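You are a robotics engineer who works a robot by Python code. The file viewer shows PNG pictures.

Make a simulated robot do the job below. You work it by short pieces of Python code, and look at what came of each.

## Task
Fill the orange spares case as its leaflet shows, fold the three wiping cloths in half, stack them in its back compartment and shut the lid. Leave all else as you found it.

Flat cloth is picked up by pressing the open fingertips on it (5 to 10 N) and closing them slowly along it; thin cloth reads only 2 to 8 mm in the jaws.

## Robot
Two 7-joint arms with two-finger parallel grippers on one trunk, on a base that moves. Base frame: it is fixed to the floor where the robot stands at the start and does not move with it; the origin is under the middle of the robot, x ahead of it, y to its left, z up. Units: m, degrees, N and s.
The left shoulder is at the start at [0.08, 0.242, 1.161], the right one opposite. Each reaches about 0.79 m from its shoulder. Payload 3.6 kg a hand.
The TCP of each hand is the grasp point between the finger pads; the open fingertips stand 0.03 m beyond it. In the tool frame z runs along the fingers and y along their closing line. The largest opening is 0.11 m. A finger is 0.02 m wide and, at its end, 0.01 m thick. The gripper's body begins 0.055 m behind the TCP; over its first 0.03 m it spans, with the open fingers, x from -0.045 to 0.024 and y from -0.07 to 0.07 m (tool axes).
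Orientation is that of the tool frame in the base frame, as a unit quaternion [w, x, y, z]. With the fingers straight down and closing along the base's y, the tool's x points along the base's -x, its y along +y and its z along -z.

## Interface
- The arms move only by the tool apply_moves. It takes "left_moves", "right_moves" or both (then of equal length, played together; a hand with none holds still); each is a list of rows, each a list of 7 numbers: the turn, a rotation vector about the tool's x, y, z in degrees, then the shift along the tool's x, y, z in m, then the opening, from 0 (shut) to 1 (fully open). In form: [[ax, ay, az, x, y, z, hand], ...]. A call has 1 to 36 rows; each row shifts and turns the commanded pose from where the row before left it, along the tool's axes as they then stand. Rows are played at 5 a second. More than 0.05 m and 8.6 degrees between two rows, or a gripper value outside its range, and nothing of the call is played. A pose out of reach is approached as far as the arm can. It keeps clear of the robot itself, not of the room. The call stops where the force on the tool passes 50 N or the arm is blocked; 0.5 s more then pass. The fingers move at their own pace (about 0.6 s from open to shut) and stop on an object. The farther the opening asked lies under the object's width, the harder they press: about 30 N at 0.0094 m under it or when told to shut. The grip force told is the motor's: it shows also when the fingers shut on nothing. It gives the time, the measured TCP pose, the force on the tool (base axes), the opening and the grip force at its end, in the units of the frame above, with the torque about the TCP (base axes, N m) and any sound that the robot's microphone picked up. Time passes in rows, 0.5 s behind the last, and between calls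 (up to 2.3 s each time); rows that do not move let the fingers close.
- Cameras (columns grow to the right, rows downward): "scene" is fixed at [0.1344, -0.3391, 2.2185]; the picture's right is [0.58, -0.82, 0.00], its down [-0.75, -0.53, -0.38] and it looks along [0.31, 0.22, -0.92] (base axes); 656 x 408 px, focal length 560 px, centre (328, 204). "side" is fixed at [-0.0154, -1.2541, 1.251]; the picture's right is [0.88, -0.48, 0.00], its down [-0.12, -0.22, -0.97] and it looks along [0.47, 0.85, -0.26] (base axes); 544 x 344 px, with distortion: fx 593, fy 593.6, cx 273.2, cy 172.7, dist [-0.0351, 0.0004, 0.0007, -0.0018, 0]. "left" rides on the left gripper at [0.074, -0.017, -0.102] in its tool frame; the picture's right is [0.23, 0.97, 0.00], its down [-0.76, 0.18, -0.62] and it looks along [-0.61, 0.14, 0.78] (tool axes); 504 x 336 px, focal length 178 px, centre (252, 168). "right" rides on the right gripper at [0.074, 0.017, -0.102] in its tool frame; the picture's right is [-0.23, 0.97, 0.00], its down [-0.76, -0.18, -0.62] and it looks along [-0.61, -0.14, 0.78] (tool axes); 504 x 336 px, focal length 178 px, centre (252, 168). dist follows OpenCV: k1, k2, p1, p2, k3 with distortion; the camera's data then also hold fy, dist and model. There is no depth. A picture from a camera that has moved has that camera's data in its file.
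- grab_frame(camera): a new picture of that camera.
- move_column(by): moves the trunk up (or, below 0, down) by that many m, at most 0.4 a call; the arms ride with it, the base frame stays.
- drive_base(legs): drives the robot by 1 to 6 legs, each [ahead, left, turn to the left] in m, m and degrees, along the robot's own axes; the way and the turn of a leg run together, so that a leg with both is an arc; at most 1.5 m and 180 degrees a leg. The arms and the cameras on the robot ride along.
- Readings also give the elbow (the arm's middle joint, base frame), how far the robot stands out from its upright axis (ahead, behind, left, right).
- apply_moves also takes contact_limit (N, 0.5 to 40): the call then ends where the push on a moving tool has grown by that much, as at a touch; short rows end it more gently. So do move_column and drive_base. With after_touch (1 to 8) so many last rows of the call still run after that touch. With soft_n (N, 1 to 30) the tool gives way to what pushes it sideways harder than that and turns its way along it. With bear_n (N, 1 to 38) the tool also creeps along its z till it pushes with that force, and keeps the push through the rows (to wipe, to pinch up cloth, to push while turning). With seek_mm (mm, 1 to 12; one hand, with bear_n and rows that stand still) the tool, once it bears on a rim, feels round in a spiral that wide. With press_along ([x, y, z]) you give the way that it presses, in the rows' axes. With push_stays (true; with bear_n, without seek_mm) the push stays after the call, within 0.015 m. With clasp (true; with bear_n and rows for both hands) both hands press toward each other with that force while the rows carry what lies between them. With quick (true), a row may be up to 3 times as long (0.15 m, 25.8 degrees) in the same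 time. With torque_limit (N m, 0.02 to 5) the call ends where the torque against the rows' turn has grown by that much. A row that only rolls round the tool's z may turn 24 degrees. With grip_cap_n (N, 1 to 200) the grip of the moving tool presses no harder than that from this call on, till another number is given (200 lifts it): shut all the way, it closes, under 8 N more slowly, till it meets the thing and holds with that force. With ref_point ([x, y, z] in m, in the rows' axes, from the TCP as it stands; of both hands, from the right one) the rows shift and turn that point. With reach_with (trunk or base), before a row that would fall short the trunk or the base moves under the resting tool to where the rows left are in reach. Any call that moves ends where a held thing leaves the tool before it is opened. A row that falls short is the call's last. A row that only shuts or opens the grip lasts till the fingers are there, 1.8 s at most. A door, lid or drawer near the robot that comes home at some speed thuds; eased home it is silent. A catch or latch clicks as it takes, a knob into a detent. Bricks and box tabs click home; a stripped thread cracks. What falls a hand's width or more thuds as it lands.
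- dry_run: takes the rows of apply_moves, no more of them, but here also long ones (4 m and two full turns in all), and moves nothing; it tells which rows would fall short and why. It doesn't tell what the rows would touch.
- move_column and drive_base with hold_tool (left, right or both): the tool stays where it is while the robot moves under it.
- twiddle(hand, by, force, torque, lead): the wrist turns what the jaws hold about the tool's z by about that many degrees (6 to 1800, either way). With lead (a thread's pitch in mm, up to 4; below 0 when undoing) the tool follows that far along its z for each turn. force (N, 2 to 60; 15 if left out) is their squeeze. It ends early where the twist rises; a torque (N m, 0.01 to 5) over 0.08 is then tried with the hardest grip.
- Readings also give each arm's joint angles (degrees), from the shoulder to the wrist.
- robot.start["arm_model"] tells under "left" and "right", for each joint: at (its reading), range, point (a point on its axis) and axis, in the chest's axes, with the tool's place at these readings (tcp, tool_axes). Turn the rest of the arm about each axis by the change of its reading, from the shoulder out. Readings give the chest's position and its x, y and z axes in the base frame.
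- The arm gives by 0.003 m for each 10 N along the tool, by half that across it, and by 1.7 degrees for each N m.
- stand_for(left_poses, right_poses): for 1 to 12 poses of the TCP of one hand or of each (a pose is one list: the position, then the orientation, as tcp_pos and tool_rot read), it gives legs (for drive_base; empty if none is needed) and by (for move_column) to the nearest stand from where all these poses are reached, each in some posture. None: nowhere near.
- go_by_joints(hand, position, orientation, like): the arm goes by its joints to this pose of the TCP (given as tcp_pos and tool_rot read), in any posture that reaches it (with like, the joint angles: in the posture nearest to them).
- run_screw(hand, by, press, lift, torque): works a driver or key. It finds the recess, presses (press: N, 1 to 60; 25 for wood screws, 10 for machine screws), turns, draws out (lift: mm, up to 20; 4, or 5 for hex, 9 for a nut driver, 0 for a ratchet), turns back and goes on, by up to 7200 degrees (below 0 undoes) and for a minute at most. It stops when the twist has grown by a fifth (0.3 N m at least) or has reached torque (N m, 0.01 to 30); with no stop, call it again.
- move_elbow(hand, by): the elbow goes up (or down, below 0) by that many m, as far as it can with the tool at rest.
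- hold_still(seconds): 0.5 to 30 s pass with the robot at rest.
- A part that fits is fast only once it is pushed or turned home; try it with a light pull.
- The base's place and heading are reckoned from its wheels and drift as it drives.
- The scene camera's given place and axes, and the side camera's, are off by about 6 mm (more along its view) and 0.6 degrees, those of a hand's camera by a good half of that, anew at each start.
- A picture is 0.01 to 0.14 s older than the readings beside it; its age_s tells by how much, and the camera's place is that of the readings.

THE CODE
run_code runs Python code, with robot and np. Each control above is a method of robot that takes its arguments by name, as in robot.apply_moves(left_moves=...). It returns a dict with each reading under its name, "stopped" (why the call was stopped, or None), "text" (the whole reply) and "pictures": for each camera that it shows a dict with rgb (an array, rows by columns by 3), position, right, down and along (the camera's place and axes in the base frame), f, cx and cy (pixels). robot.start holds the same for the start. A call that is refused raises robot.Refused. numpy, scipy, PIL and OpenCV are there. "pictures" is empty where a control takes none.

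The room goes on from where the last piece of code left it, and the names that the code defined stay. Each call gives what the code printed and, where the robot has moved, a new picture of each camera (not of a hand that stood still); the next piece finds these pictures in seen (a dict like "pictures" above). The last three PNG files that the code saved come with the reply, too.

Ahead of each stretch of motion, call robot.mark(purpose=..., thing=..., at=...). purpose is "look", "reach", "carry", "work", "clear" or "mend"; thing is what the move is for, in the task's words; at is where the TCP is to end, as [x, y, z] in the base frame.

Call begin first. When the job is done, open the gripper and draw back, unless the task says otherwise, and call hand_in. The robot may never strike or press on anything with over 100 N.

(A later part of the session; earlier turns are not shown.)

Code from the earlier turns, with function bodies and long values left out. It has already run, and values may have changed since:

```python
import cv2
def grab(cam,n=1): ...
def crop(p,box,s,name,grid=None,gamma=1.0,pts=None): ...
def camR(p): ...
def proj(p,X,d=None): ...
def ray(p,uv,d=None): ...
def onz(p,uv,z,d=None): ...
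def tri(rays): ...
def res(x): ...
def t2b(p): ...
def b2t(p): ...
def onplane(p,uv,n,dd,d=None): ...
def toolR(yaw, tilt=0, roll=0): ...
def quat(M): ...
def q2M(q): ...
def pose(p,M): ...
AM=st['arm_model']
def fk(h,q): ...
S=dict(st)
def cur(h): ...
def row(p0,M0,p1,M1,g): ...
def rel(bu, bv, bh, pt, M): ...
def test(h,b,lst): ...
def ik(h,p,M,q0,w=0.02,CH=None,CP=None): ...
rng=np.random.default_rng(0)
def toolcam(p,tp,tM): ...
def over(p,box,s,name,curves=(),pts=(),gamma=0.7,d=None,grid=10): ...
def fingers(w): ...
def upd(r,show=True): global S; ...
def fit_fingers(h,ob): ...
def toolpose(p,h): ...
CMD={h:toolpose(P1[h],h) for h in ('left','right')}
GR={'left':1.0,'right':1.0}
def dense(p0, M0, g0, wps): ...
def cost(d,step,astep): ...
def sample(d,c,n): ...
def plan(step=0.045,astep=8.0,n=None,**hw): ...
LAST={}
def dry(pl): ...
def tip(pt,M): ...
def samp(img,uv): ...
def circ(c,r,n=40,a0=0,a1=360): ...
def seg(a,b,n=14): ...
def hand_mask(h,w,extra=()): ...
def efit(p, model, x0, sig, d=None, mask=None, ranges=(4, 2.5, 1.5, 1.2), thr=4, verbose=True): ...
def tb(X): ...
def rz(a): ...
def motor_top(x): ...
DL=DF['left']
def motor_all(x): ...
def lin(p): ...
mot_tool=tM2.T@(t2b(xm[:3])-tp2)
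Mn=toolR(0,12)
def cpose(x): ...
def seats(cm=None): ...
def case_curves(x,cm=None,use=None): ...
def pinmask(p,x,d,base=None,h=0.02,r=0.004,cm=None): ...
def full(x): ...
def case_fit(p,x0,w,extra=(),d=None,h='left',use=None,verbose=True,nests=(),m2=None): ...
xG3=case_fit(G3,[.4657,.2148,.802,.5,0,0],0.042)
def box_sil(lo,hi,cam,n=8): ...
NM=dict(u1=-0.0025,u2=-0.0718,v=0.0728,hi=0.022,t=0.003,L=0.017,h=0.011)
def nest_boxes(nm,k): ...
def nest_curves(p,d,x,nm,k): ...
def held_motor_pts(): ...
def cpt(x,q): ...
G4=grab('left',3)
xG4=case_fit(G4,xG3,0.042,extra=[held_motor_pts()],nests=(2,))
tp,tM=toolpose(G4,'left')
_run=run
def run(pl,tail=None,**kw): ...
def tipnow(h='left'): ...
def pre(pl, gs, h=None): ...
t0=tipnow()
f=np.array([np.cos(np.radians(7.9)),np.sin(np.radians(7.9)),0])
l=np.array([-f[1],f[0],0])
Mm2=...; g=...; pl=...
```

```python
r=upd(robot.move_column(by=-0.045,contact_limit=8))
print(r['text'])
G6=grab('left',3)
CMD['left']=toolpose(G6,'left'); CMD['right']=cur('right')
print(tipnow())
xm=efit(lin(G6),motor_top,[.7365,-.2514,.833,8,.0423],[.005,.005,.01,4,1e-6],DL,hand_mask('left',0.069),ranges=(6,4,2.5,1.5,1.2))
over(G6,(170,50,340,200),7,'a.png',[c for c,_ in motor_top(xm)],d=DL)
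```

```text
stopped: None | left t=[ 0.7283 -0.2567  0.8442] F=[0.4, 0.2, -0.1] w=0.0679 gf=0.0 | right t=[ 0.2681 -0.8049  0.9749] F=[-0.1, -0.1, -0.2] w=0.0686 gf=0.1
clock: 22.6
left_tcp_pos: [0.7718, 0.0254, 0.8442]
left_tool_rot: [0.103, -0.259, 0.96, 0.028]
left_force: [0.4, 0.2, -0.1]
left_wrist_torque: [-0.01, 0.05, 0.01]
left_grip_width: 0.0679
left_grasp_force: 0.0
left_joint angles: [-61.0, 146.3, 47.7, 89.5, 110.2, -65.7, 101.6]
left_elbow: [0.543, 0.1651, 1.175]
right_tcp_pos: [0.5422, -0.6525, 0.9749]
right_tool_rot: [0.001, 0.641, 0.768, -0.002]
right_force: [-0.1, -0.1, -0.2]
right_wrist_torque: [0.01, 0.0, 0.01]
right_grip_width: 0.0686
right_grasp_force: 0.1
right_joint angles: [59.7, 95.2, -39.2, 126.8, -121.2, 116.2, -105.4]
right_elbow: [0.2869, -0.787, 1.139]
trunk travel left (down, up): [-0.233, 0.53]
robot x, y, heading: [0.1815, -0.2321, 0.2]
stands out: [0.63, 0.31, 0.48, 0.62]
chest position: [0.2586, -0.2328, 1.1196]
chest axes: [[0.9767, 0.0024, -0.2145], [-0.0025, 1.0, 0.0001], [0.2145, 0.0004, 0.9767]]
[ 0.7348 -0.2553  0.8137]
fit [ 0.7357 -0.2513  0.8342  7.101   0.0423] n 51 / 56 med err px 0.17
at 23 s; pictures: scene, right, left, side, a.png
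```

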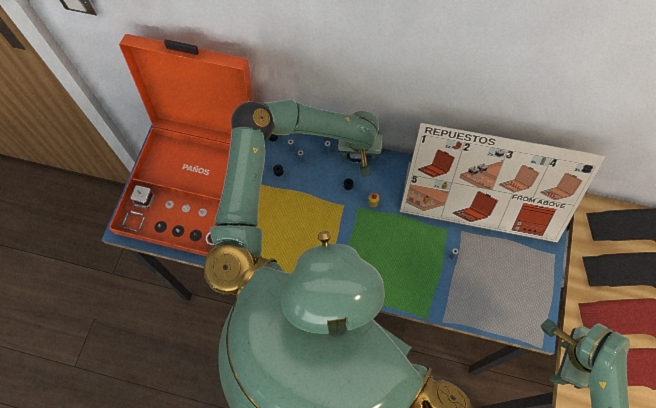

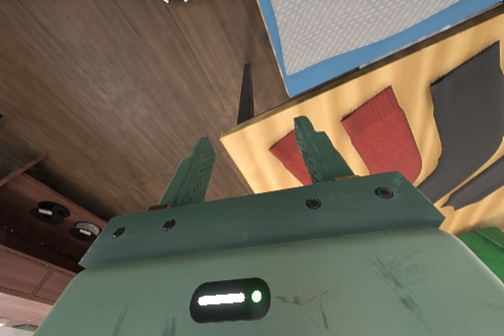

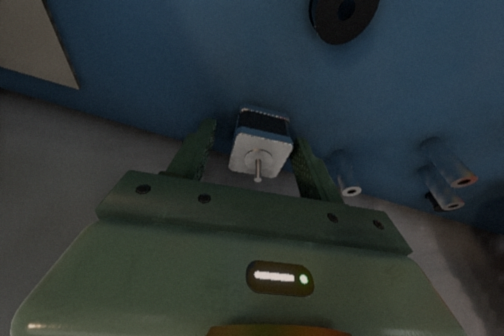

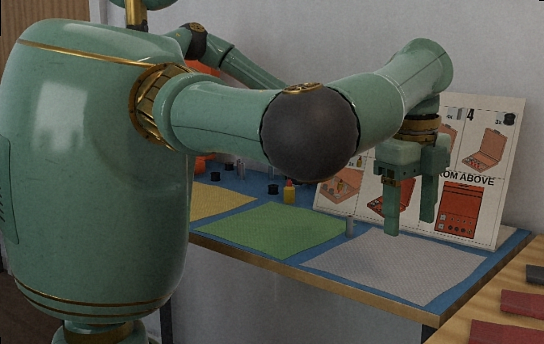

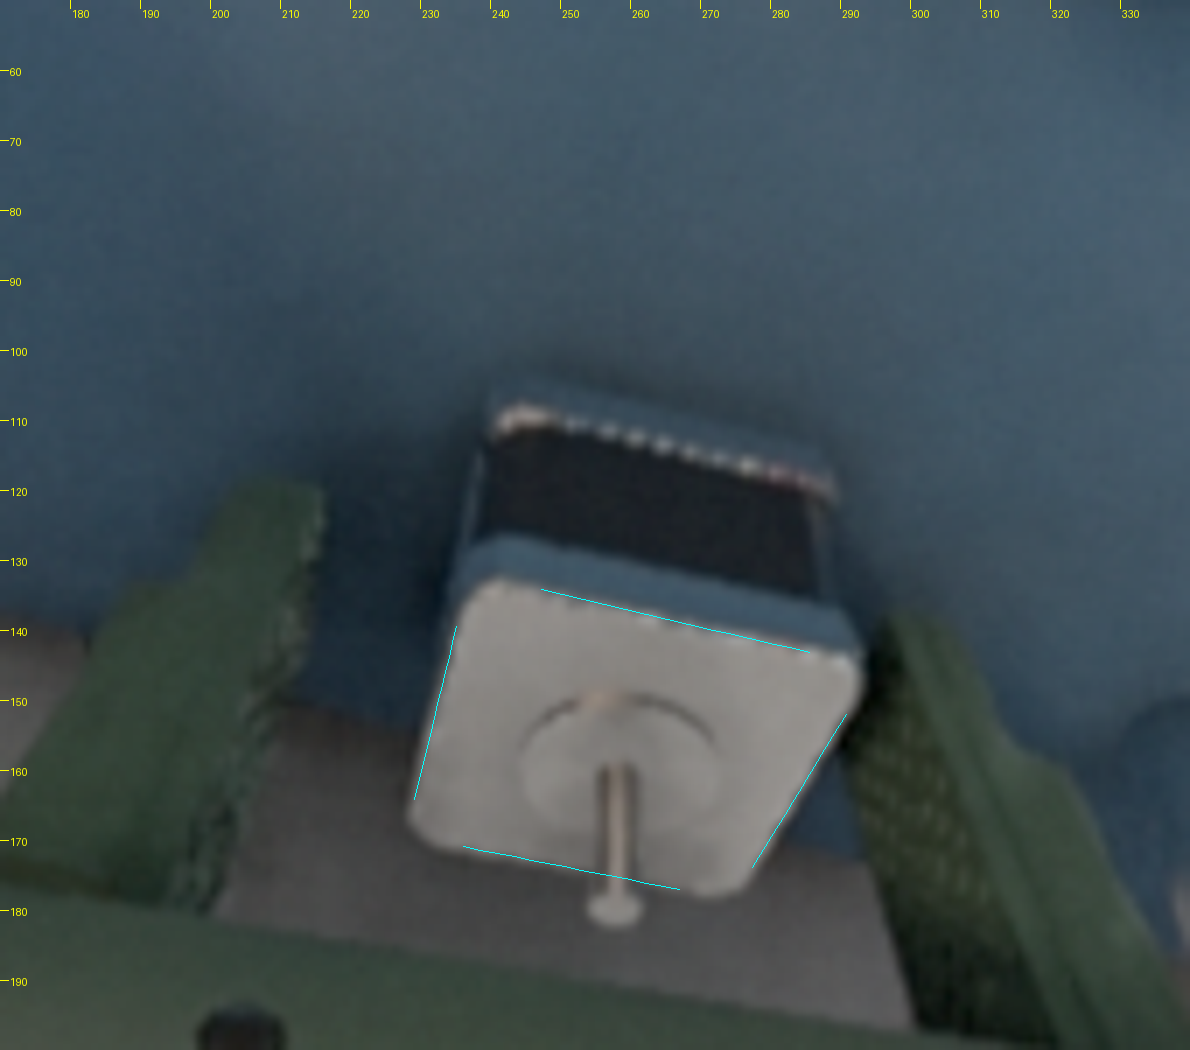

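```python
Mm2=toolR(7.6,12)
pl=plan(n=2,left=[(tip([0.7378,-0.2517,0.8135],Mm2),Mm2,0.5)])
if dry(pl):
    r=run(pl,tail=[0.25,0.25])
    G7=grab('left',4)
    xm=efit(lin(G7),motor_top,[.7362,-.2514,.833,7.6,.0423],[.005,.005,.001,4,1e-6],DL)
    over(G7,(170,50,340,200),6,'a.png',[c for c,_ in motor_top(xm)],d=DL)
    tp2,tM2=toolpose(G7,'left'); mot_tool=tM2.T@(t2b(xm[:3])-tp2); print(mot_tool,tp2[2])
    n2=cpt(xG4,[NM['u2'],NM['v'],0]); print(n2)
    Mn=toolR(0,12); off=b2t(Mn@mot_tool)
    hov=t2b([n2[0]-off[0],n2[1]-off[1],0.885])
    t0=tipnow()
    pl=plan(left=[(tip([t0[0]-0.006,t0[1]+0.003,0.89],Mm2),Mm2,None,0.03),(tip([0.54,-0.02,0.90],Mn),None,None,0.12),(hov+[0,0,0.045],Mn,None,0.035),(hov,Mn,None)])
    dry(pl)
```

```text
2 rows: every row is in reach
stopped: None | left t=[ 0.7315 -0.2529  0.8432] F=[1.1, 1.4, 0.9] w=0.0418 gf=29.9 | right t=[ 0.2684 -0.8048  0.9747] F=[-0.1, 0.0, 0.0] w=0.0686 gf=0.0
left reached minus aimed [-0.1136 -0.3697  0.3556] [-0.0081 -0.0944  0.2005]
["left joints allow a turn about the tool's z of: [270.0, -70.0]"]
fit [ 0.7367 -0.2513  0.8329  7.9089  0.0423] n 55 / 56 med err px 0.27
[-0.0031  0.0007  0.0101] 0.8422167255909244
[0.393  0.2886 0.802 ]
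18 rows: every row is in reach
at 24 s; pictures: scene, left, side, a.png
```

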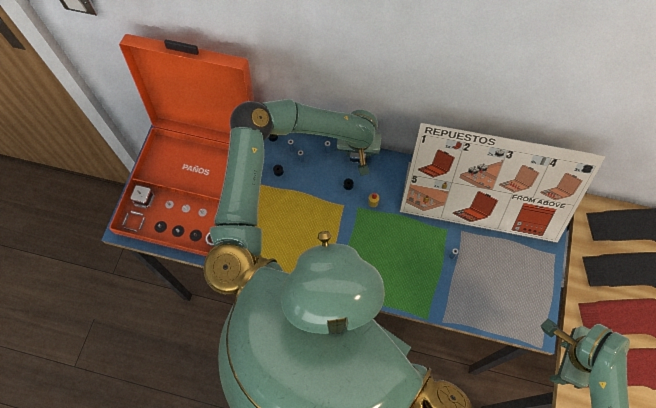

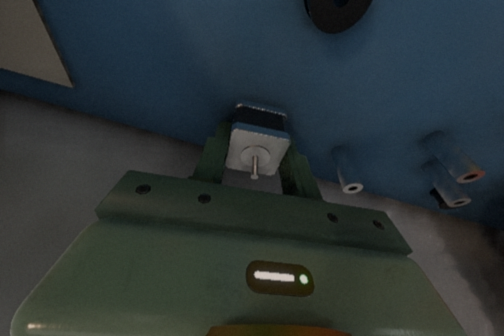

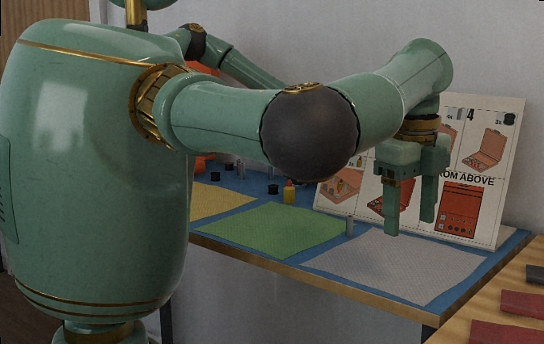

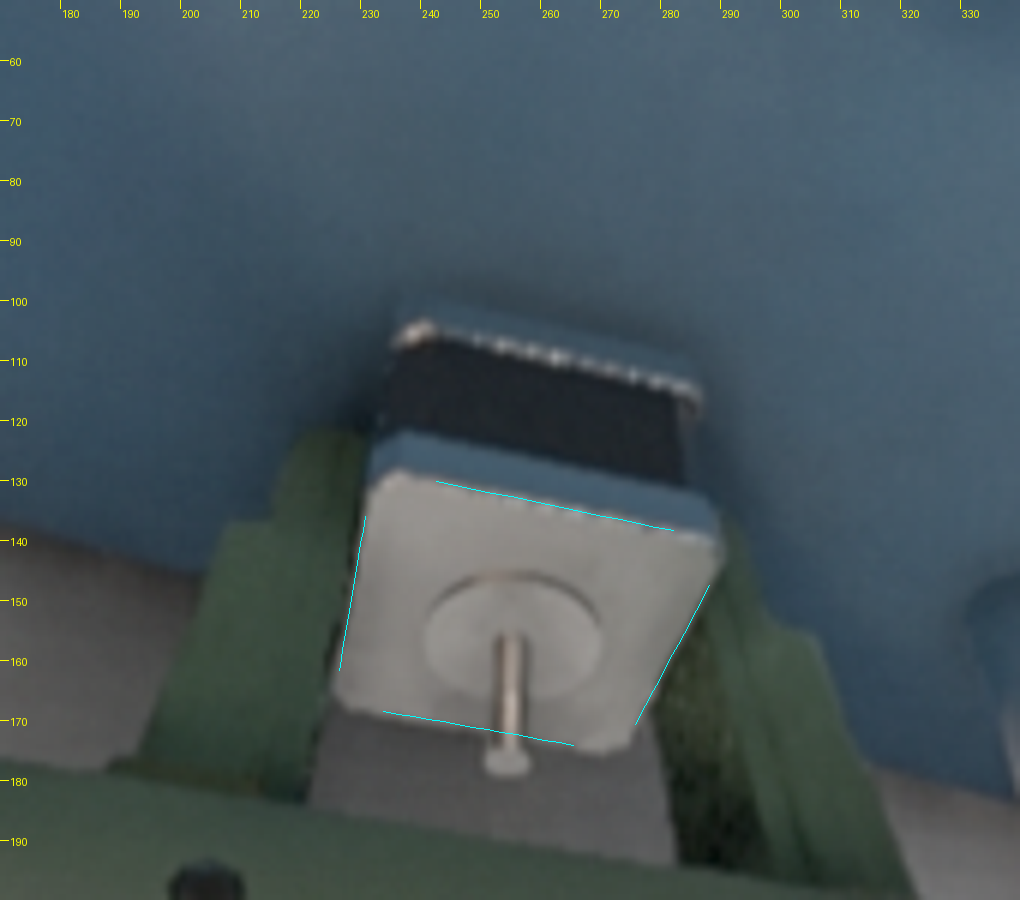

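```python
robot.mark(purpose='carry',thing='second motor to the front nest',at=list(hov-[0,0,0.037]))
r=run(pl); print(S['left_joint angles'],b2t(S['left_elbow']))
G8=grab('left',4)
def mot_mask(p,x,k):
    m=np.zeros((336,504),np.uint8); c=cpt(x,[NM['u%d'%k],NM['v'],0])
    X=tb([c+[a,b,z] for a in(-.023,.023) for b in(-.023,.023) for z in(0,.04)]); cv2.fillConvexPoly(m,cv2.convexHull(np.round(proj(p,X,DL)).astype(np.int32)),1); return m
xG8=case_fit(G8,xG4,0.042,extra=[held_motor_pts()],nests=(2,))
over(G8,(0,0,400,215),3.8,'a.png',[c for c,_ in case_curves(xG8)+nest_curves(G8,DL,xG8,NM,2)],d=DL,grid=20)
tp,tM=toolpose(G8,'left'); m_now=b2t(tp+tM@mot_tool); n2=cpt(xG8,[NM['u2'],NM['v'],0]); print(m_now,n2)
```

```text
stopped: None | left t=[0.3895 0.2883 0.888 ] F=[0.5, 0.3, -2.7] w=0.0418 gf=29.9 | right t=[ 0.2682 -0.8046  0.975 ] F=[0.2, 0.2, -0.1] w=0.0686 gf=0.1
left reached minus aimed [1.602  0.4839 3.    ] [ 0.2955  0.1353 -0.0478]
["left joints allow a turn about the tool's z of: [210.0, -160.0]"]
[-37.2, 27.7, 90.8, 110.2, 119.7, -139.4, 26.7] [0.1369 0.1398 0.9451]
fit [ 0.466   0.2155  0.8033  0.2449 -0.0387 -0.164 ] n 308 / 432 med err px 0.11
[0.3949 0.2893 0.8777] [0.3931 0.2885 0.803 ]
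at 28 s; pictures: scene, left, side, a.png
```

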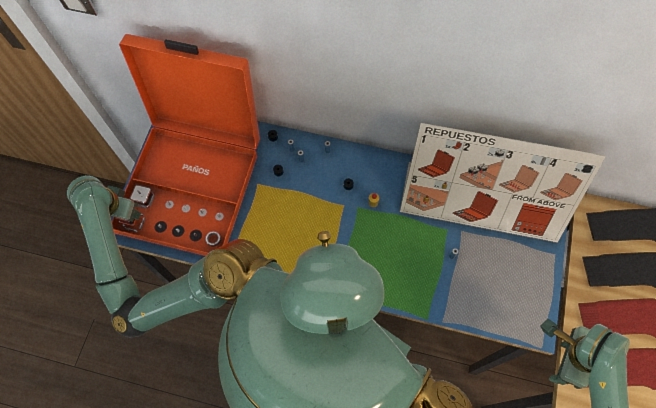

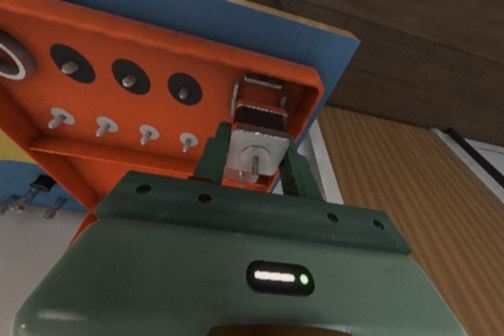

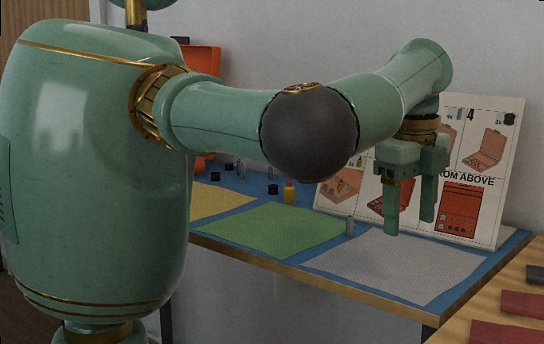

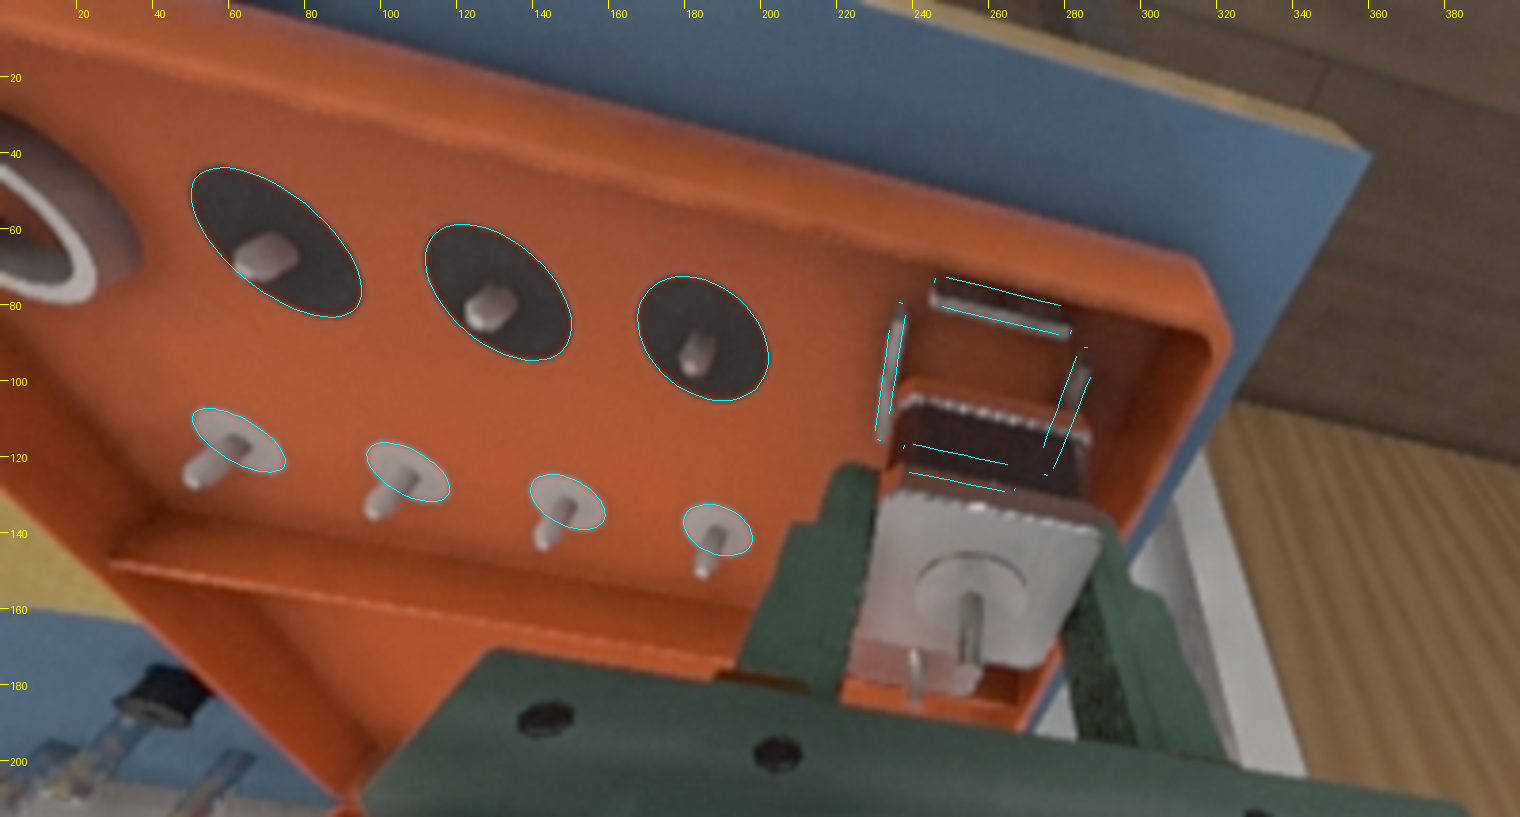

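```python
CMD['left']=(tp,tM)
dlt=n2-m_now; dlt[2]=0; dlt[0]-=0.0003
zdown=tp[2]-(m_now[2]-0.8387)
p1=tp+t2b(dlt); pa=p1.copy(); pa[2]=zdown+0.020; pb=p1.copy(); pb[2]=zdown-0.004
r=run(plan(step=0.006,left=[(pa,tM,None,0.004),(pb,tM,None)]),contact_limit=7)
print(zdown,CMD['left'][0][2])
G9=grab('left',3)
crop(G9,(170,50,340,200),6,'a.png',grid=10,gamma=0.7)
```

```text
stopped: stopped in row 8 (left hand): the force on the tool changed by as much as was asked; the commanded pose now lies on the row's line, as far along as the tool got | left t=[0.3873 0.2878 0.8582] F=[0.5, 0.2, -1.0] w=0.0418 gf=29.9 | right t=[ 0.2681 -0.8047  0.9747] F=[0.3, 0.0, 0.1] w=0.0686 gf=0.0
["left joints allow a turn about the tool's z of: [200.0, -160.0]", "stopped in row 8 (left hand): the force on the tool changed by as much as was asked; the commanded pose now lies on the row's line, as far along as the tool got"]
0.8479832033982138 0.8582
at 30 s; pictures: scene, left, side, a.png
```

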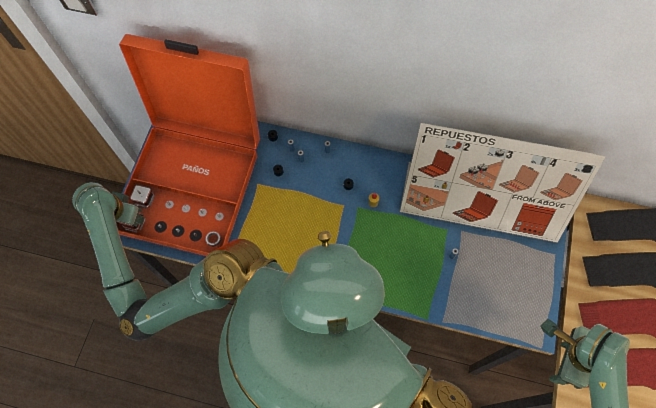

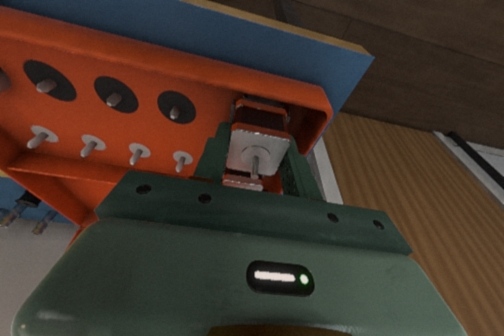

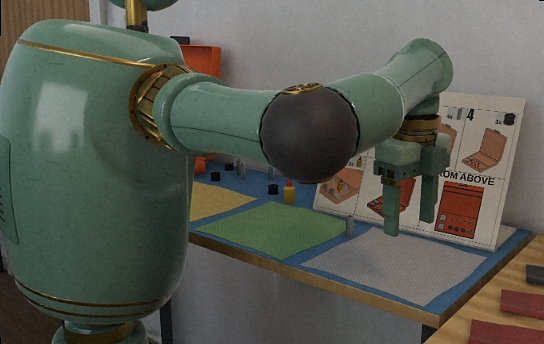

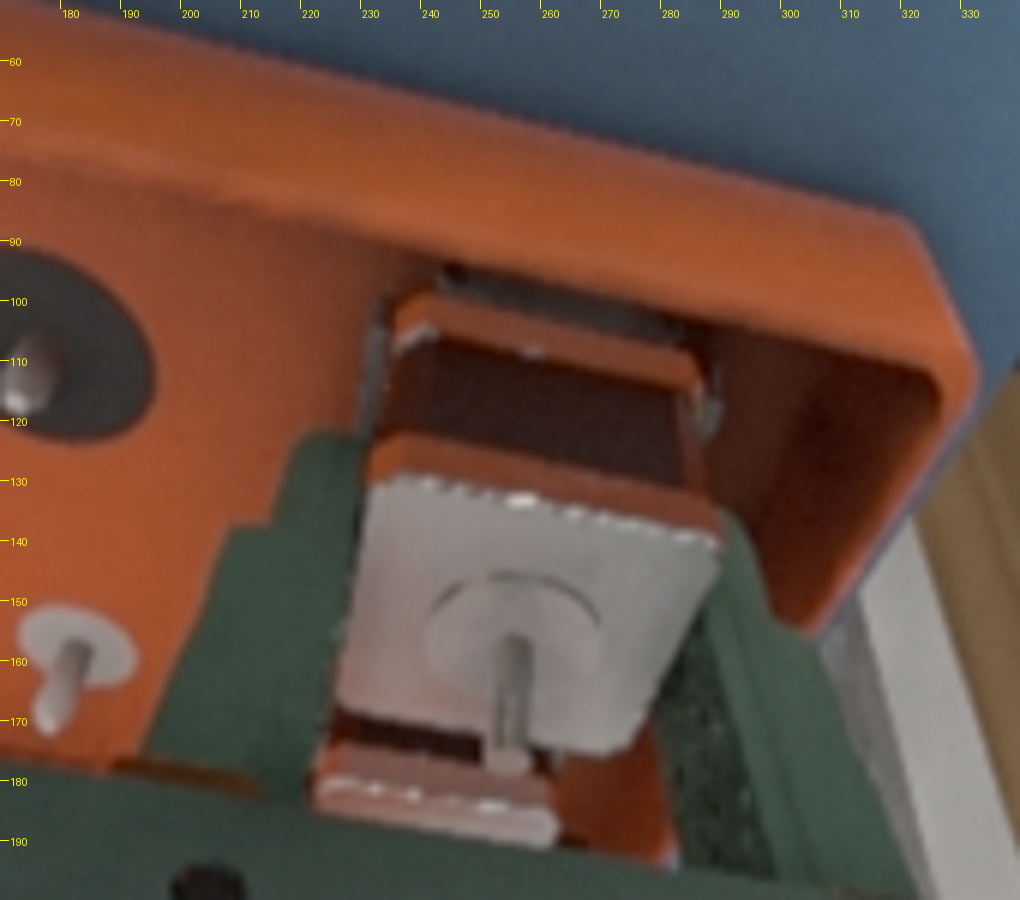

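```python
print(LAST['r']['left_wrist_torque'],b2t(LAST['r']['left_wrist_torque']))
xG9=case_fit(G9,xG8,0.042,extra=[held_motor_pts()])
tp,tM=toolpose(G9,'left'); m_now=b2t(tp+tM@mot_tool); n2=cpt(xG9,[NM['u2'],NM['v'],0]); print(m_now,n2)
def mbox(c,yaw,hh=0.0365,a=0.0423):
    cs=[]
    for z in (0,-hh):
        cs.append(tb(np.array([[a/2,a/2,z],[a/2,-a/2,z],[-a/2,-a/2,z],[-a/2,a/2,z],[a/2,a/2,z]])@rz(yaw).T+c))
    return cs
def ntop(x,k):
    out=[]
    for lo,hi in nest_boxes(NM,k):
        out.append(tb([cpt(x,[a,b,hi[2]]) for a,b in [(lo[0],lo[1]),(lo[0],hi[1]),(hi[0],hi[1]),(hi[0],lo[1]),(lo[0],lo[1])]]))
    return out
over(G9,(215,85,305,150),14,'a.png',mbox(m_now,0.3)+ntop(xG9,2),d=DL,gamma=0.55)
crop(G9,(215,85,305,150),14,'b.png',gamma=0.5)
tp4,tM4=toolpose(G4,'left')
over(G4,(215,85,305,150),14,'c.png',mbox(b2t(tp4+tM4@np.array([-0.0017,0.0007,0.0101])),0.3)+ntop(xG4,1),d=DL,gamma=0.55)
```

```text
[0.0, 0.09, 0.01] [0.0327 0.0839 0.01  ]
fit [ 0.4655  0.216   0.8035  0.3521 -0.0118 -0.2399] n 261 / 336 med err px 0.09
[0.3926 0.2886 0.8478] [0.3924 0.2889 0.8032]
at 30 s; pictures: a.png, b.png, c.png
```

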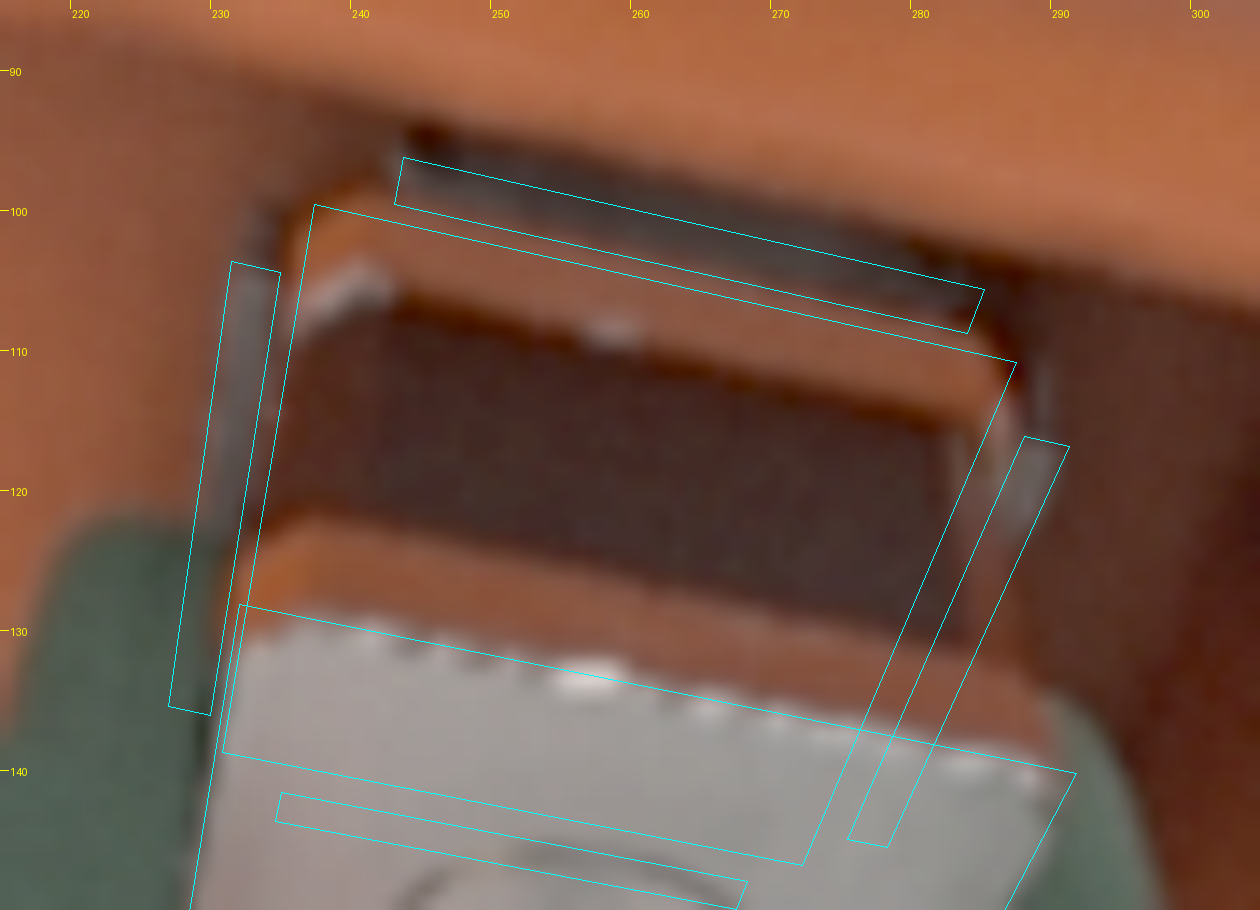

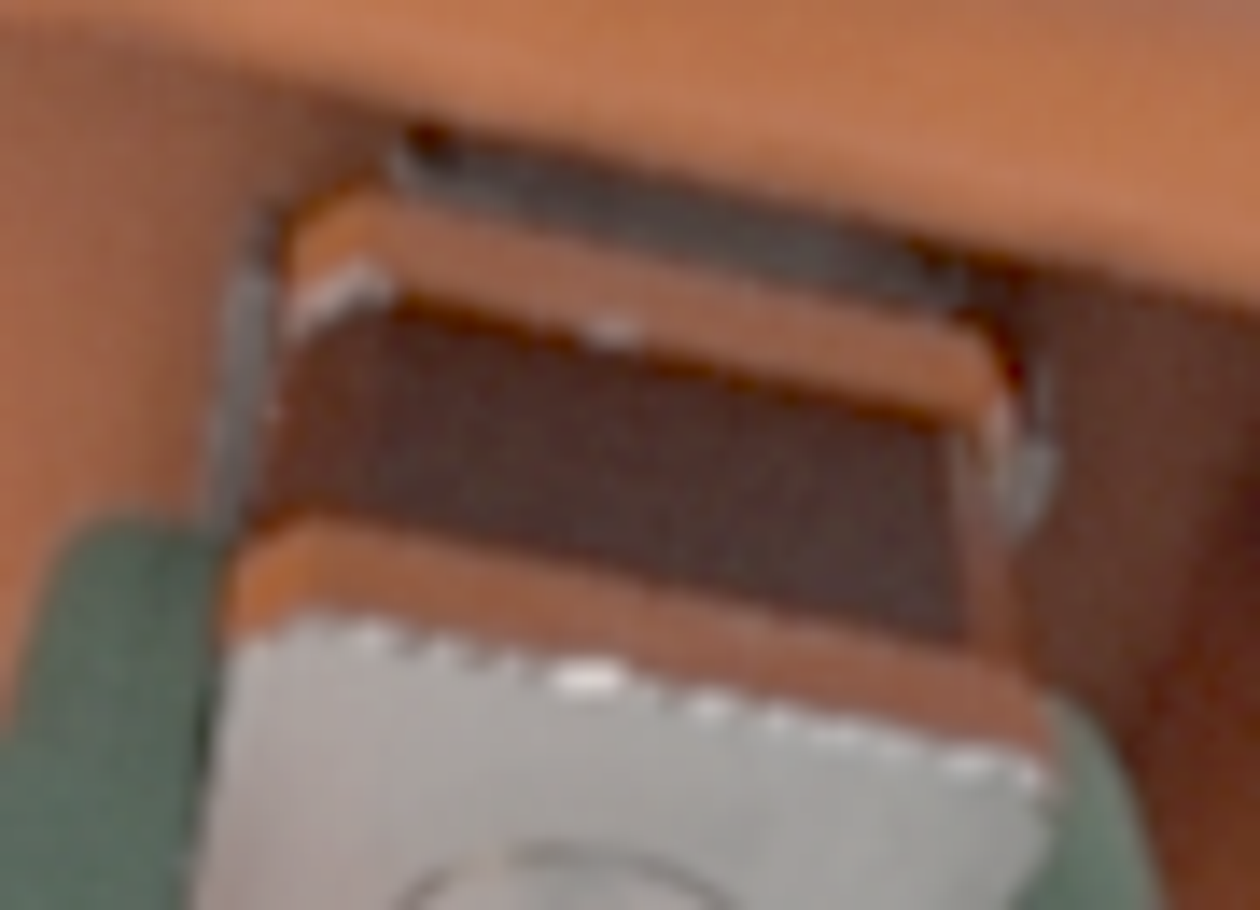

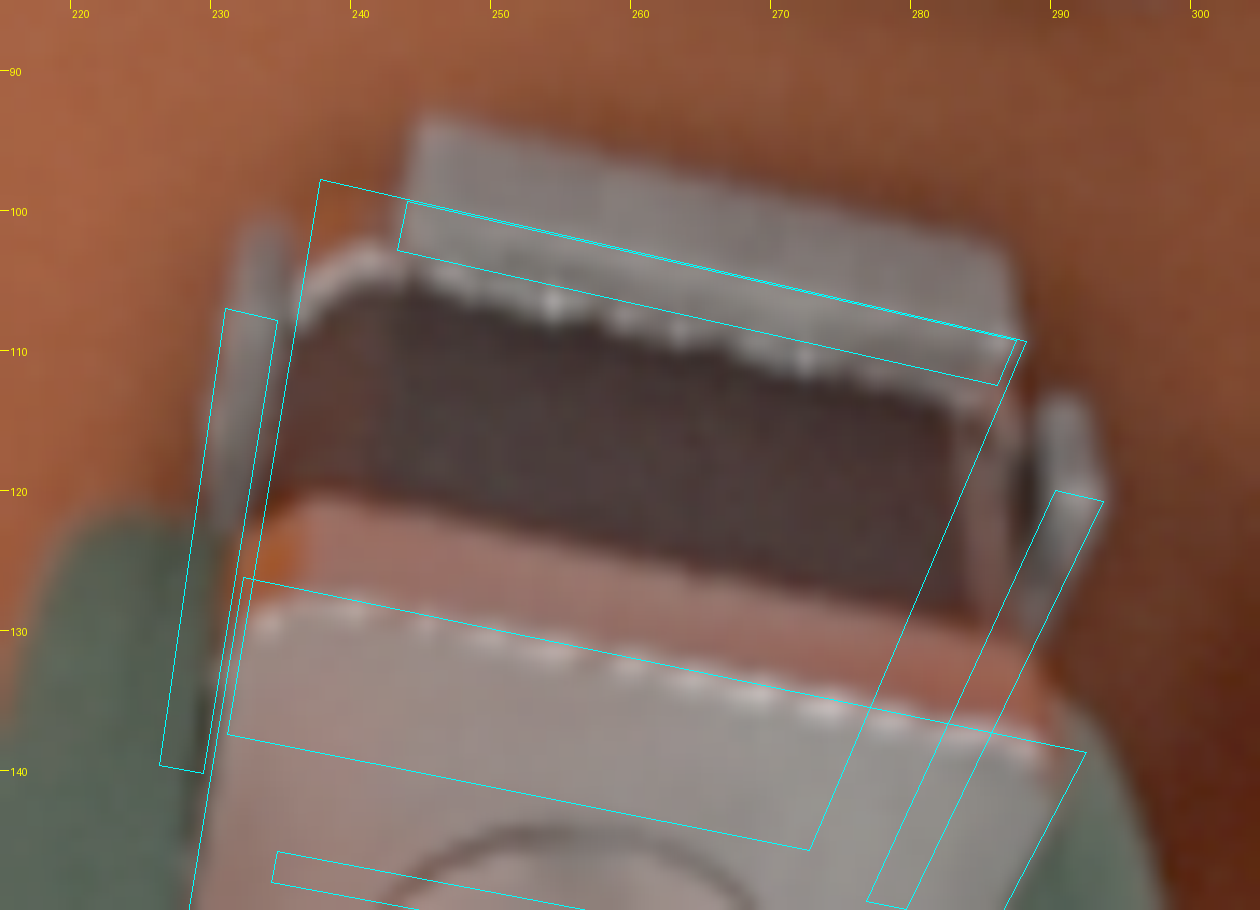

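```python
CMD['left']=(tp,tM)
pa=tp+t2b([0.0013,0.0002,0.0005]); pb=pa.copy(); pb[2]=zdown-0.004
o1,_=plan(n=1,left=[(pa,tM,None)]); CMD['left']=(pa,tM)
o2,e2=plan(step=0.005,left=[(pb,tM,None)])
r=run(({'left_moves':o1['left_moves']+o2['left_moves']},e2),contact_limit=7)
print(zdown,CMD['left'][0][2])
G9=grab('left',3)
crop(G9,(170,50,340,200),6,'a.png',grid=10,gamma=0.7)
```

```text
stopped: stopped in row 4 (left hand): the force on the tool changed by as much as was asked; the commanded pose now lies on the row's line, as far along as the tool got | left t=[0.3887 0.2876 0.8577] F=[0.5, -0.3, -3.1] w=0.0418 gf=30.8 | right t=[ 0.2682 -0.8047  0.9748] F=[0.2, 0.1, -0.3] w=0.0686 gf=0.0
["left joints allow a turn about the tool's z of: [200.0, -160.0]", "stopped in row 4 (left hand): the force on the tool changed by as much as was asked; the commanded pose now lies on the row's line, as far along as the tool got"]
0.8479832033982138 0.8577
at 32 s; pictures: scene, side, a.png
```

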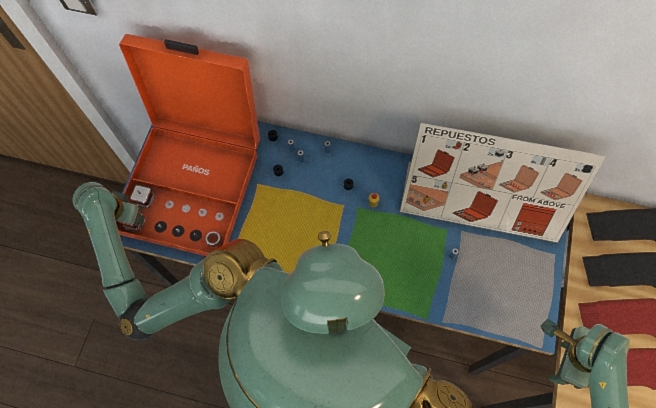

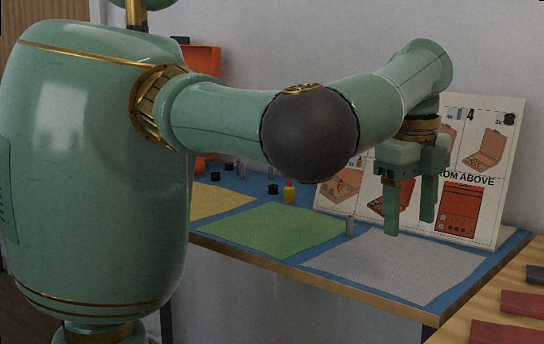

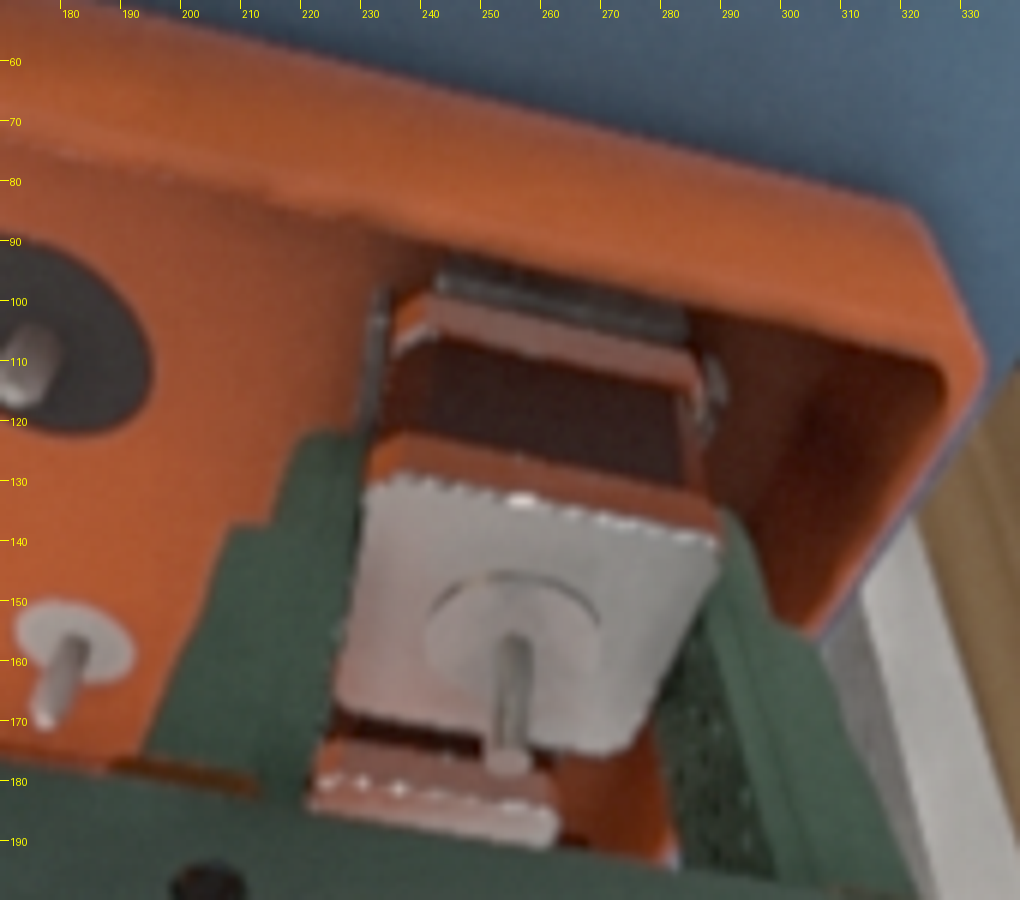

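```python
print(b2t(LAST['r']['left_wrist_torque']))
G9=grab('left',8)
xG9=case_fit(G9,xG8,0.042,extra=[held_motor_pts()])
tp,tM=toolpose(G9,'left'); m_now=b2t(tp+tM@mot_tool); n2=cpt(xG9,[NM['u2'],NM['v'],0]); print(m_now,n2)
over(G9,(215,85,305,150),14,'a.png',mbox(m_now,0.3)+ntop(xG9,2),d=DL,gamma=0.55)
crop(G9,(215,85,305,150),14,'b.png',gamma=0.5)
```

```text
[ 0.0409 -0.0052  0.03  ]
fit [ 0.4655  0.2159  0.8035  0.3239 -0.0166 -0.2521] n 264 / 336 med err px 0.10
[0.3941 0.2887 0.8474] [0.3925 0.2888 0.8031]
at 32 s; pictures: a.png, b.png
```

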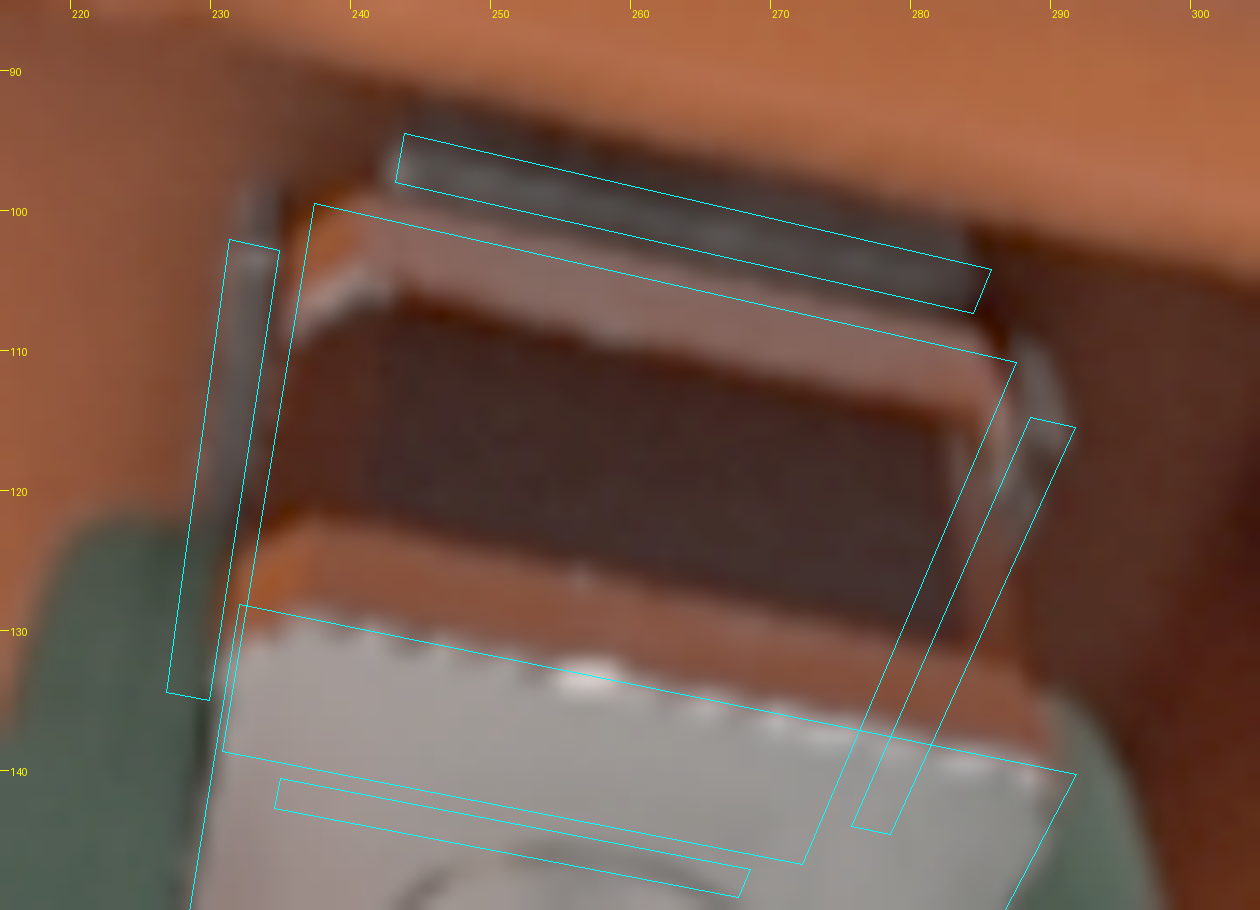

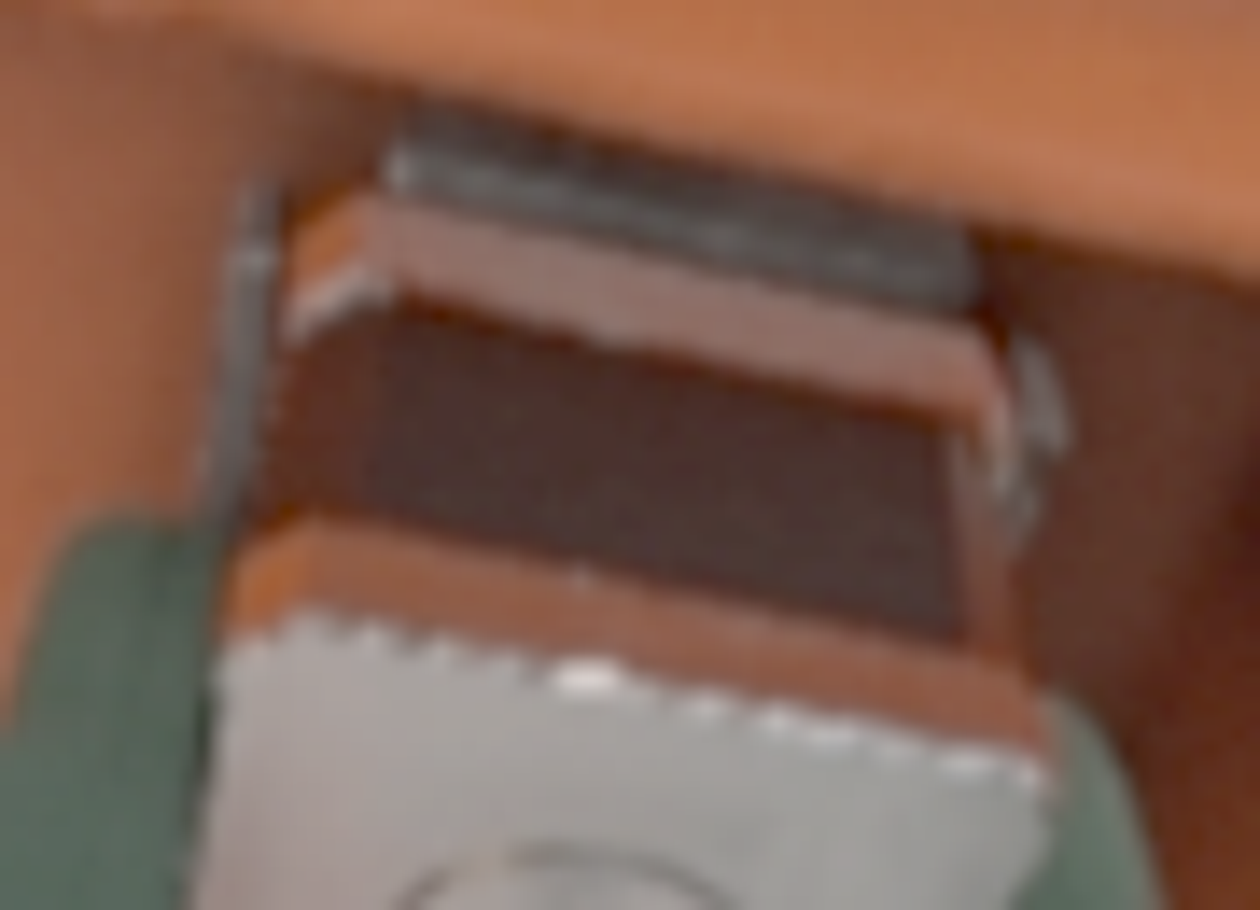

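```python
def seek(h='left',mm=3,n=10,rows=5):
    p,M=CMD[h]; dn=[float(a) for a in M.T@np.array([0,0,-1.])]
    r=upd(robot.apply_moves(**{h+'_moves':[[0,0,0,0,0,0,GR[h]]]*rows},bear_n=n,seek_mm=mm,press_along=dn)); LAST['r']=r
    CMD[h]=toolpose(r['pictures'][h],h) if h in r['pictures'] else cur(h)
    print([l for l in r['text'].split('\n') if not l.startswith(('left_','right_','trunk t','robot x','stands','chest'))]); return r
CMD['left']=(tp,tM)
r=seek(mm=2,n=9)
G9=grab('left',3)
xG9=case_fit(G9,xG8,0.042,extra=[held_motor_pts()])
tp,tM=toolpose(G9,'left'); m_now=b2t(tp+tM@mot_tool); n2=cpt(xG9,[NM['u2'],NM['v'],0]); print(m_now,n2)
crop(G9,(170,50,340,200),6,'a.png',grid=10,gamma=0.7)
```

```text
stopped: None | left t=[0.3883 0.2876 0.8486] F=[5.7, -3.4, 6.5] w=0.0418 gf=30.4 | right t=[ 0.2677 -0.8059  0.9741] F=[0.5, 0.1, -0.2] w=0.0686 gf=0.0
['clock: 49.1', "left joints allow a turn about the tool's z of: [200.0, -160.0]", 'the left tool went since the first touch: [0.0, -0.0007, 0.0]']
fit [ 0.4657  0.2158  0.8037  0.341  -0.0238 -0.2507] n 258 / 336 med err px 0.10
[0.3939 0.2884 0.8386] [0.3927 0.2887 0.8033]
at 49 s; pictures: scene, left, side, a.png
```

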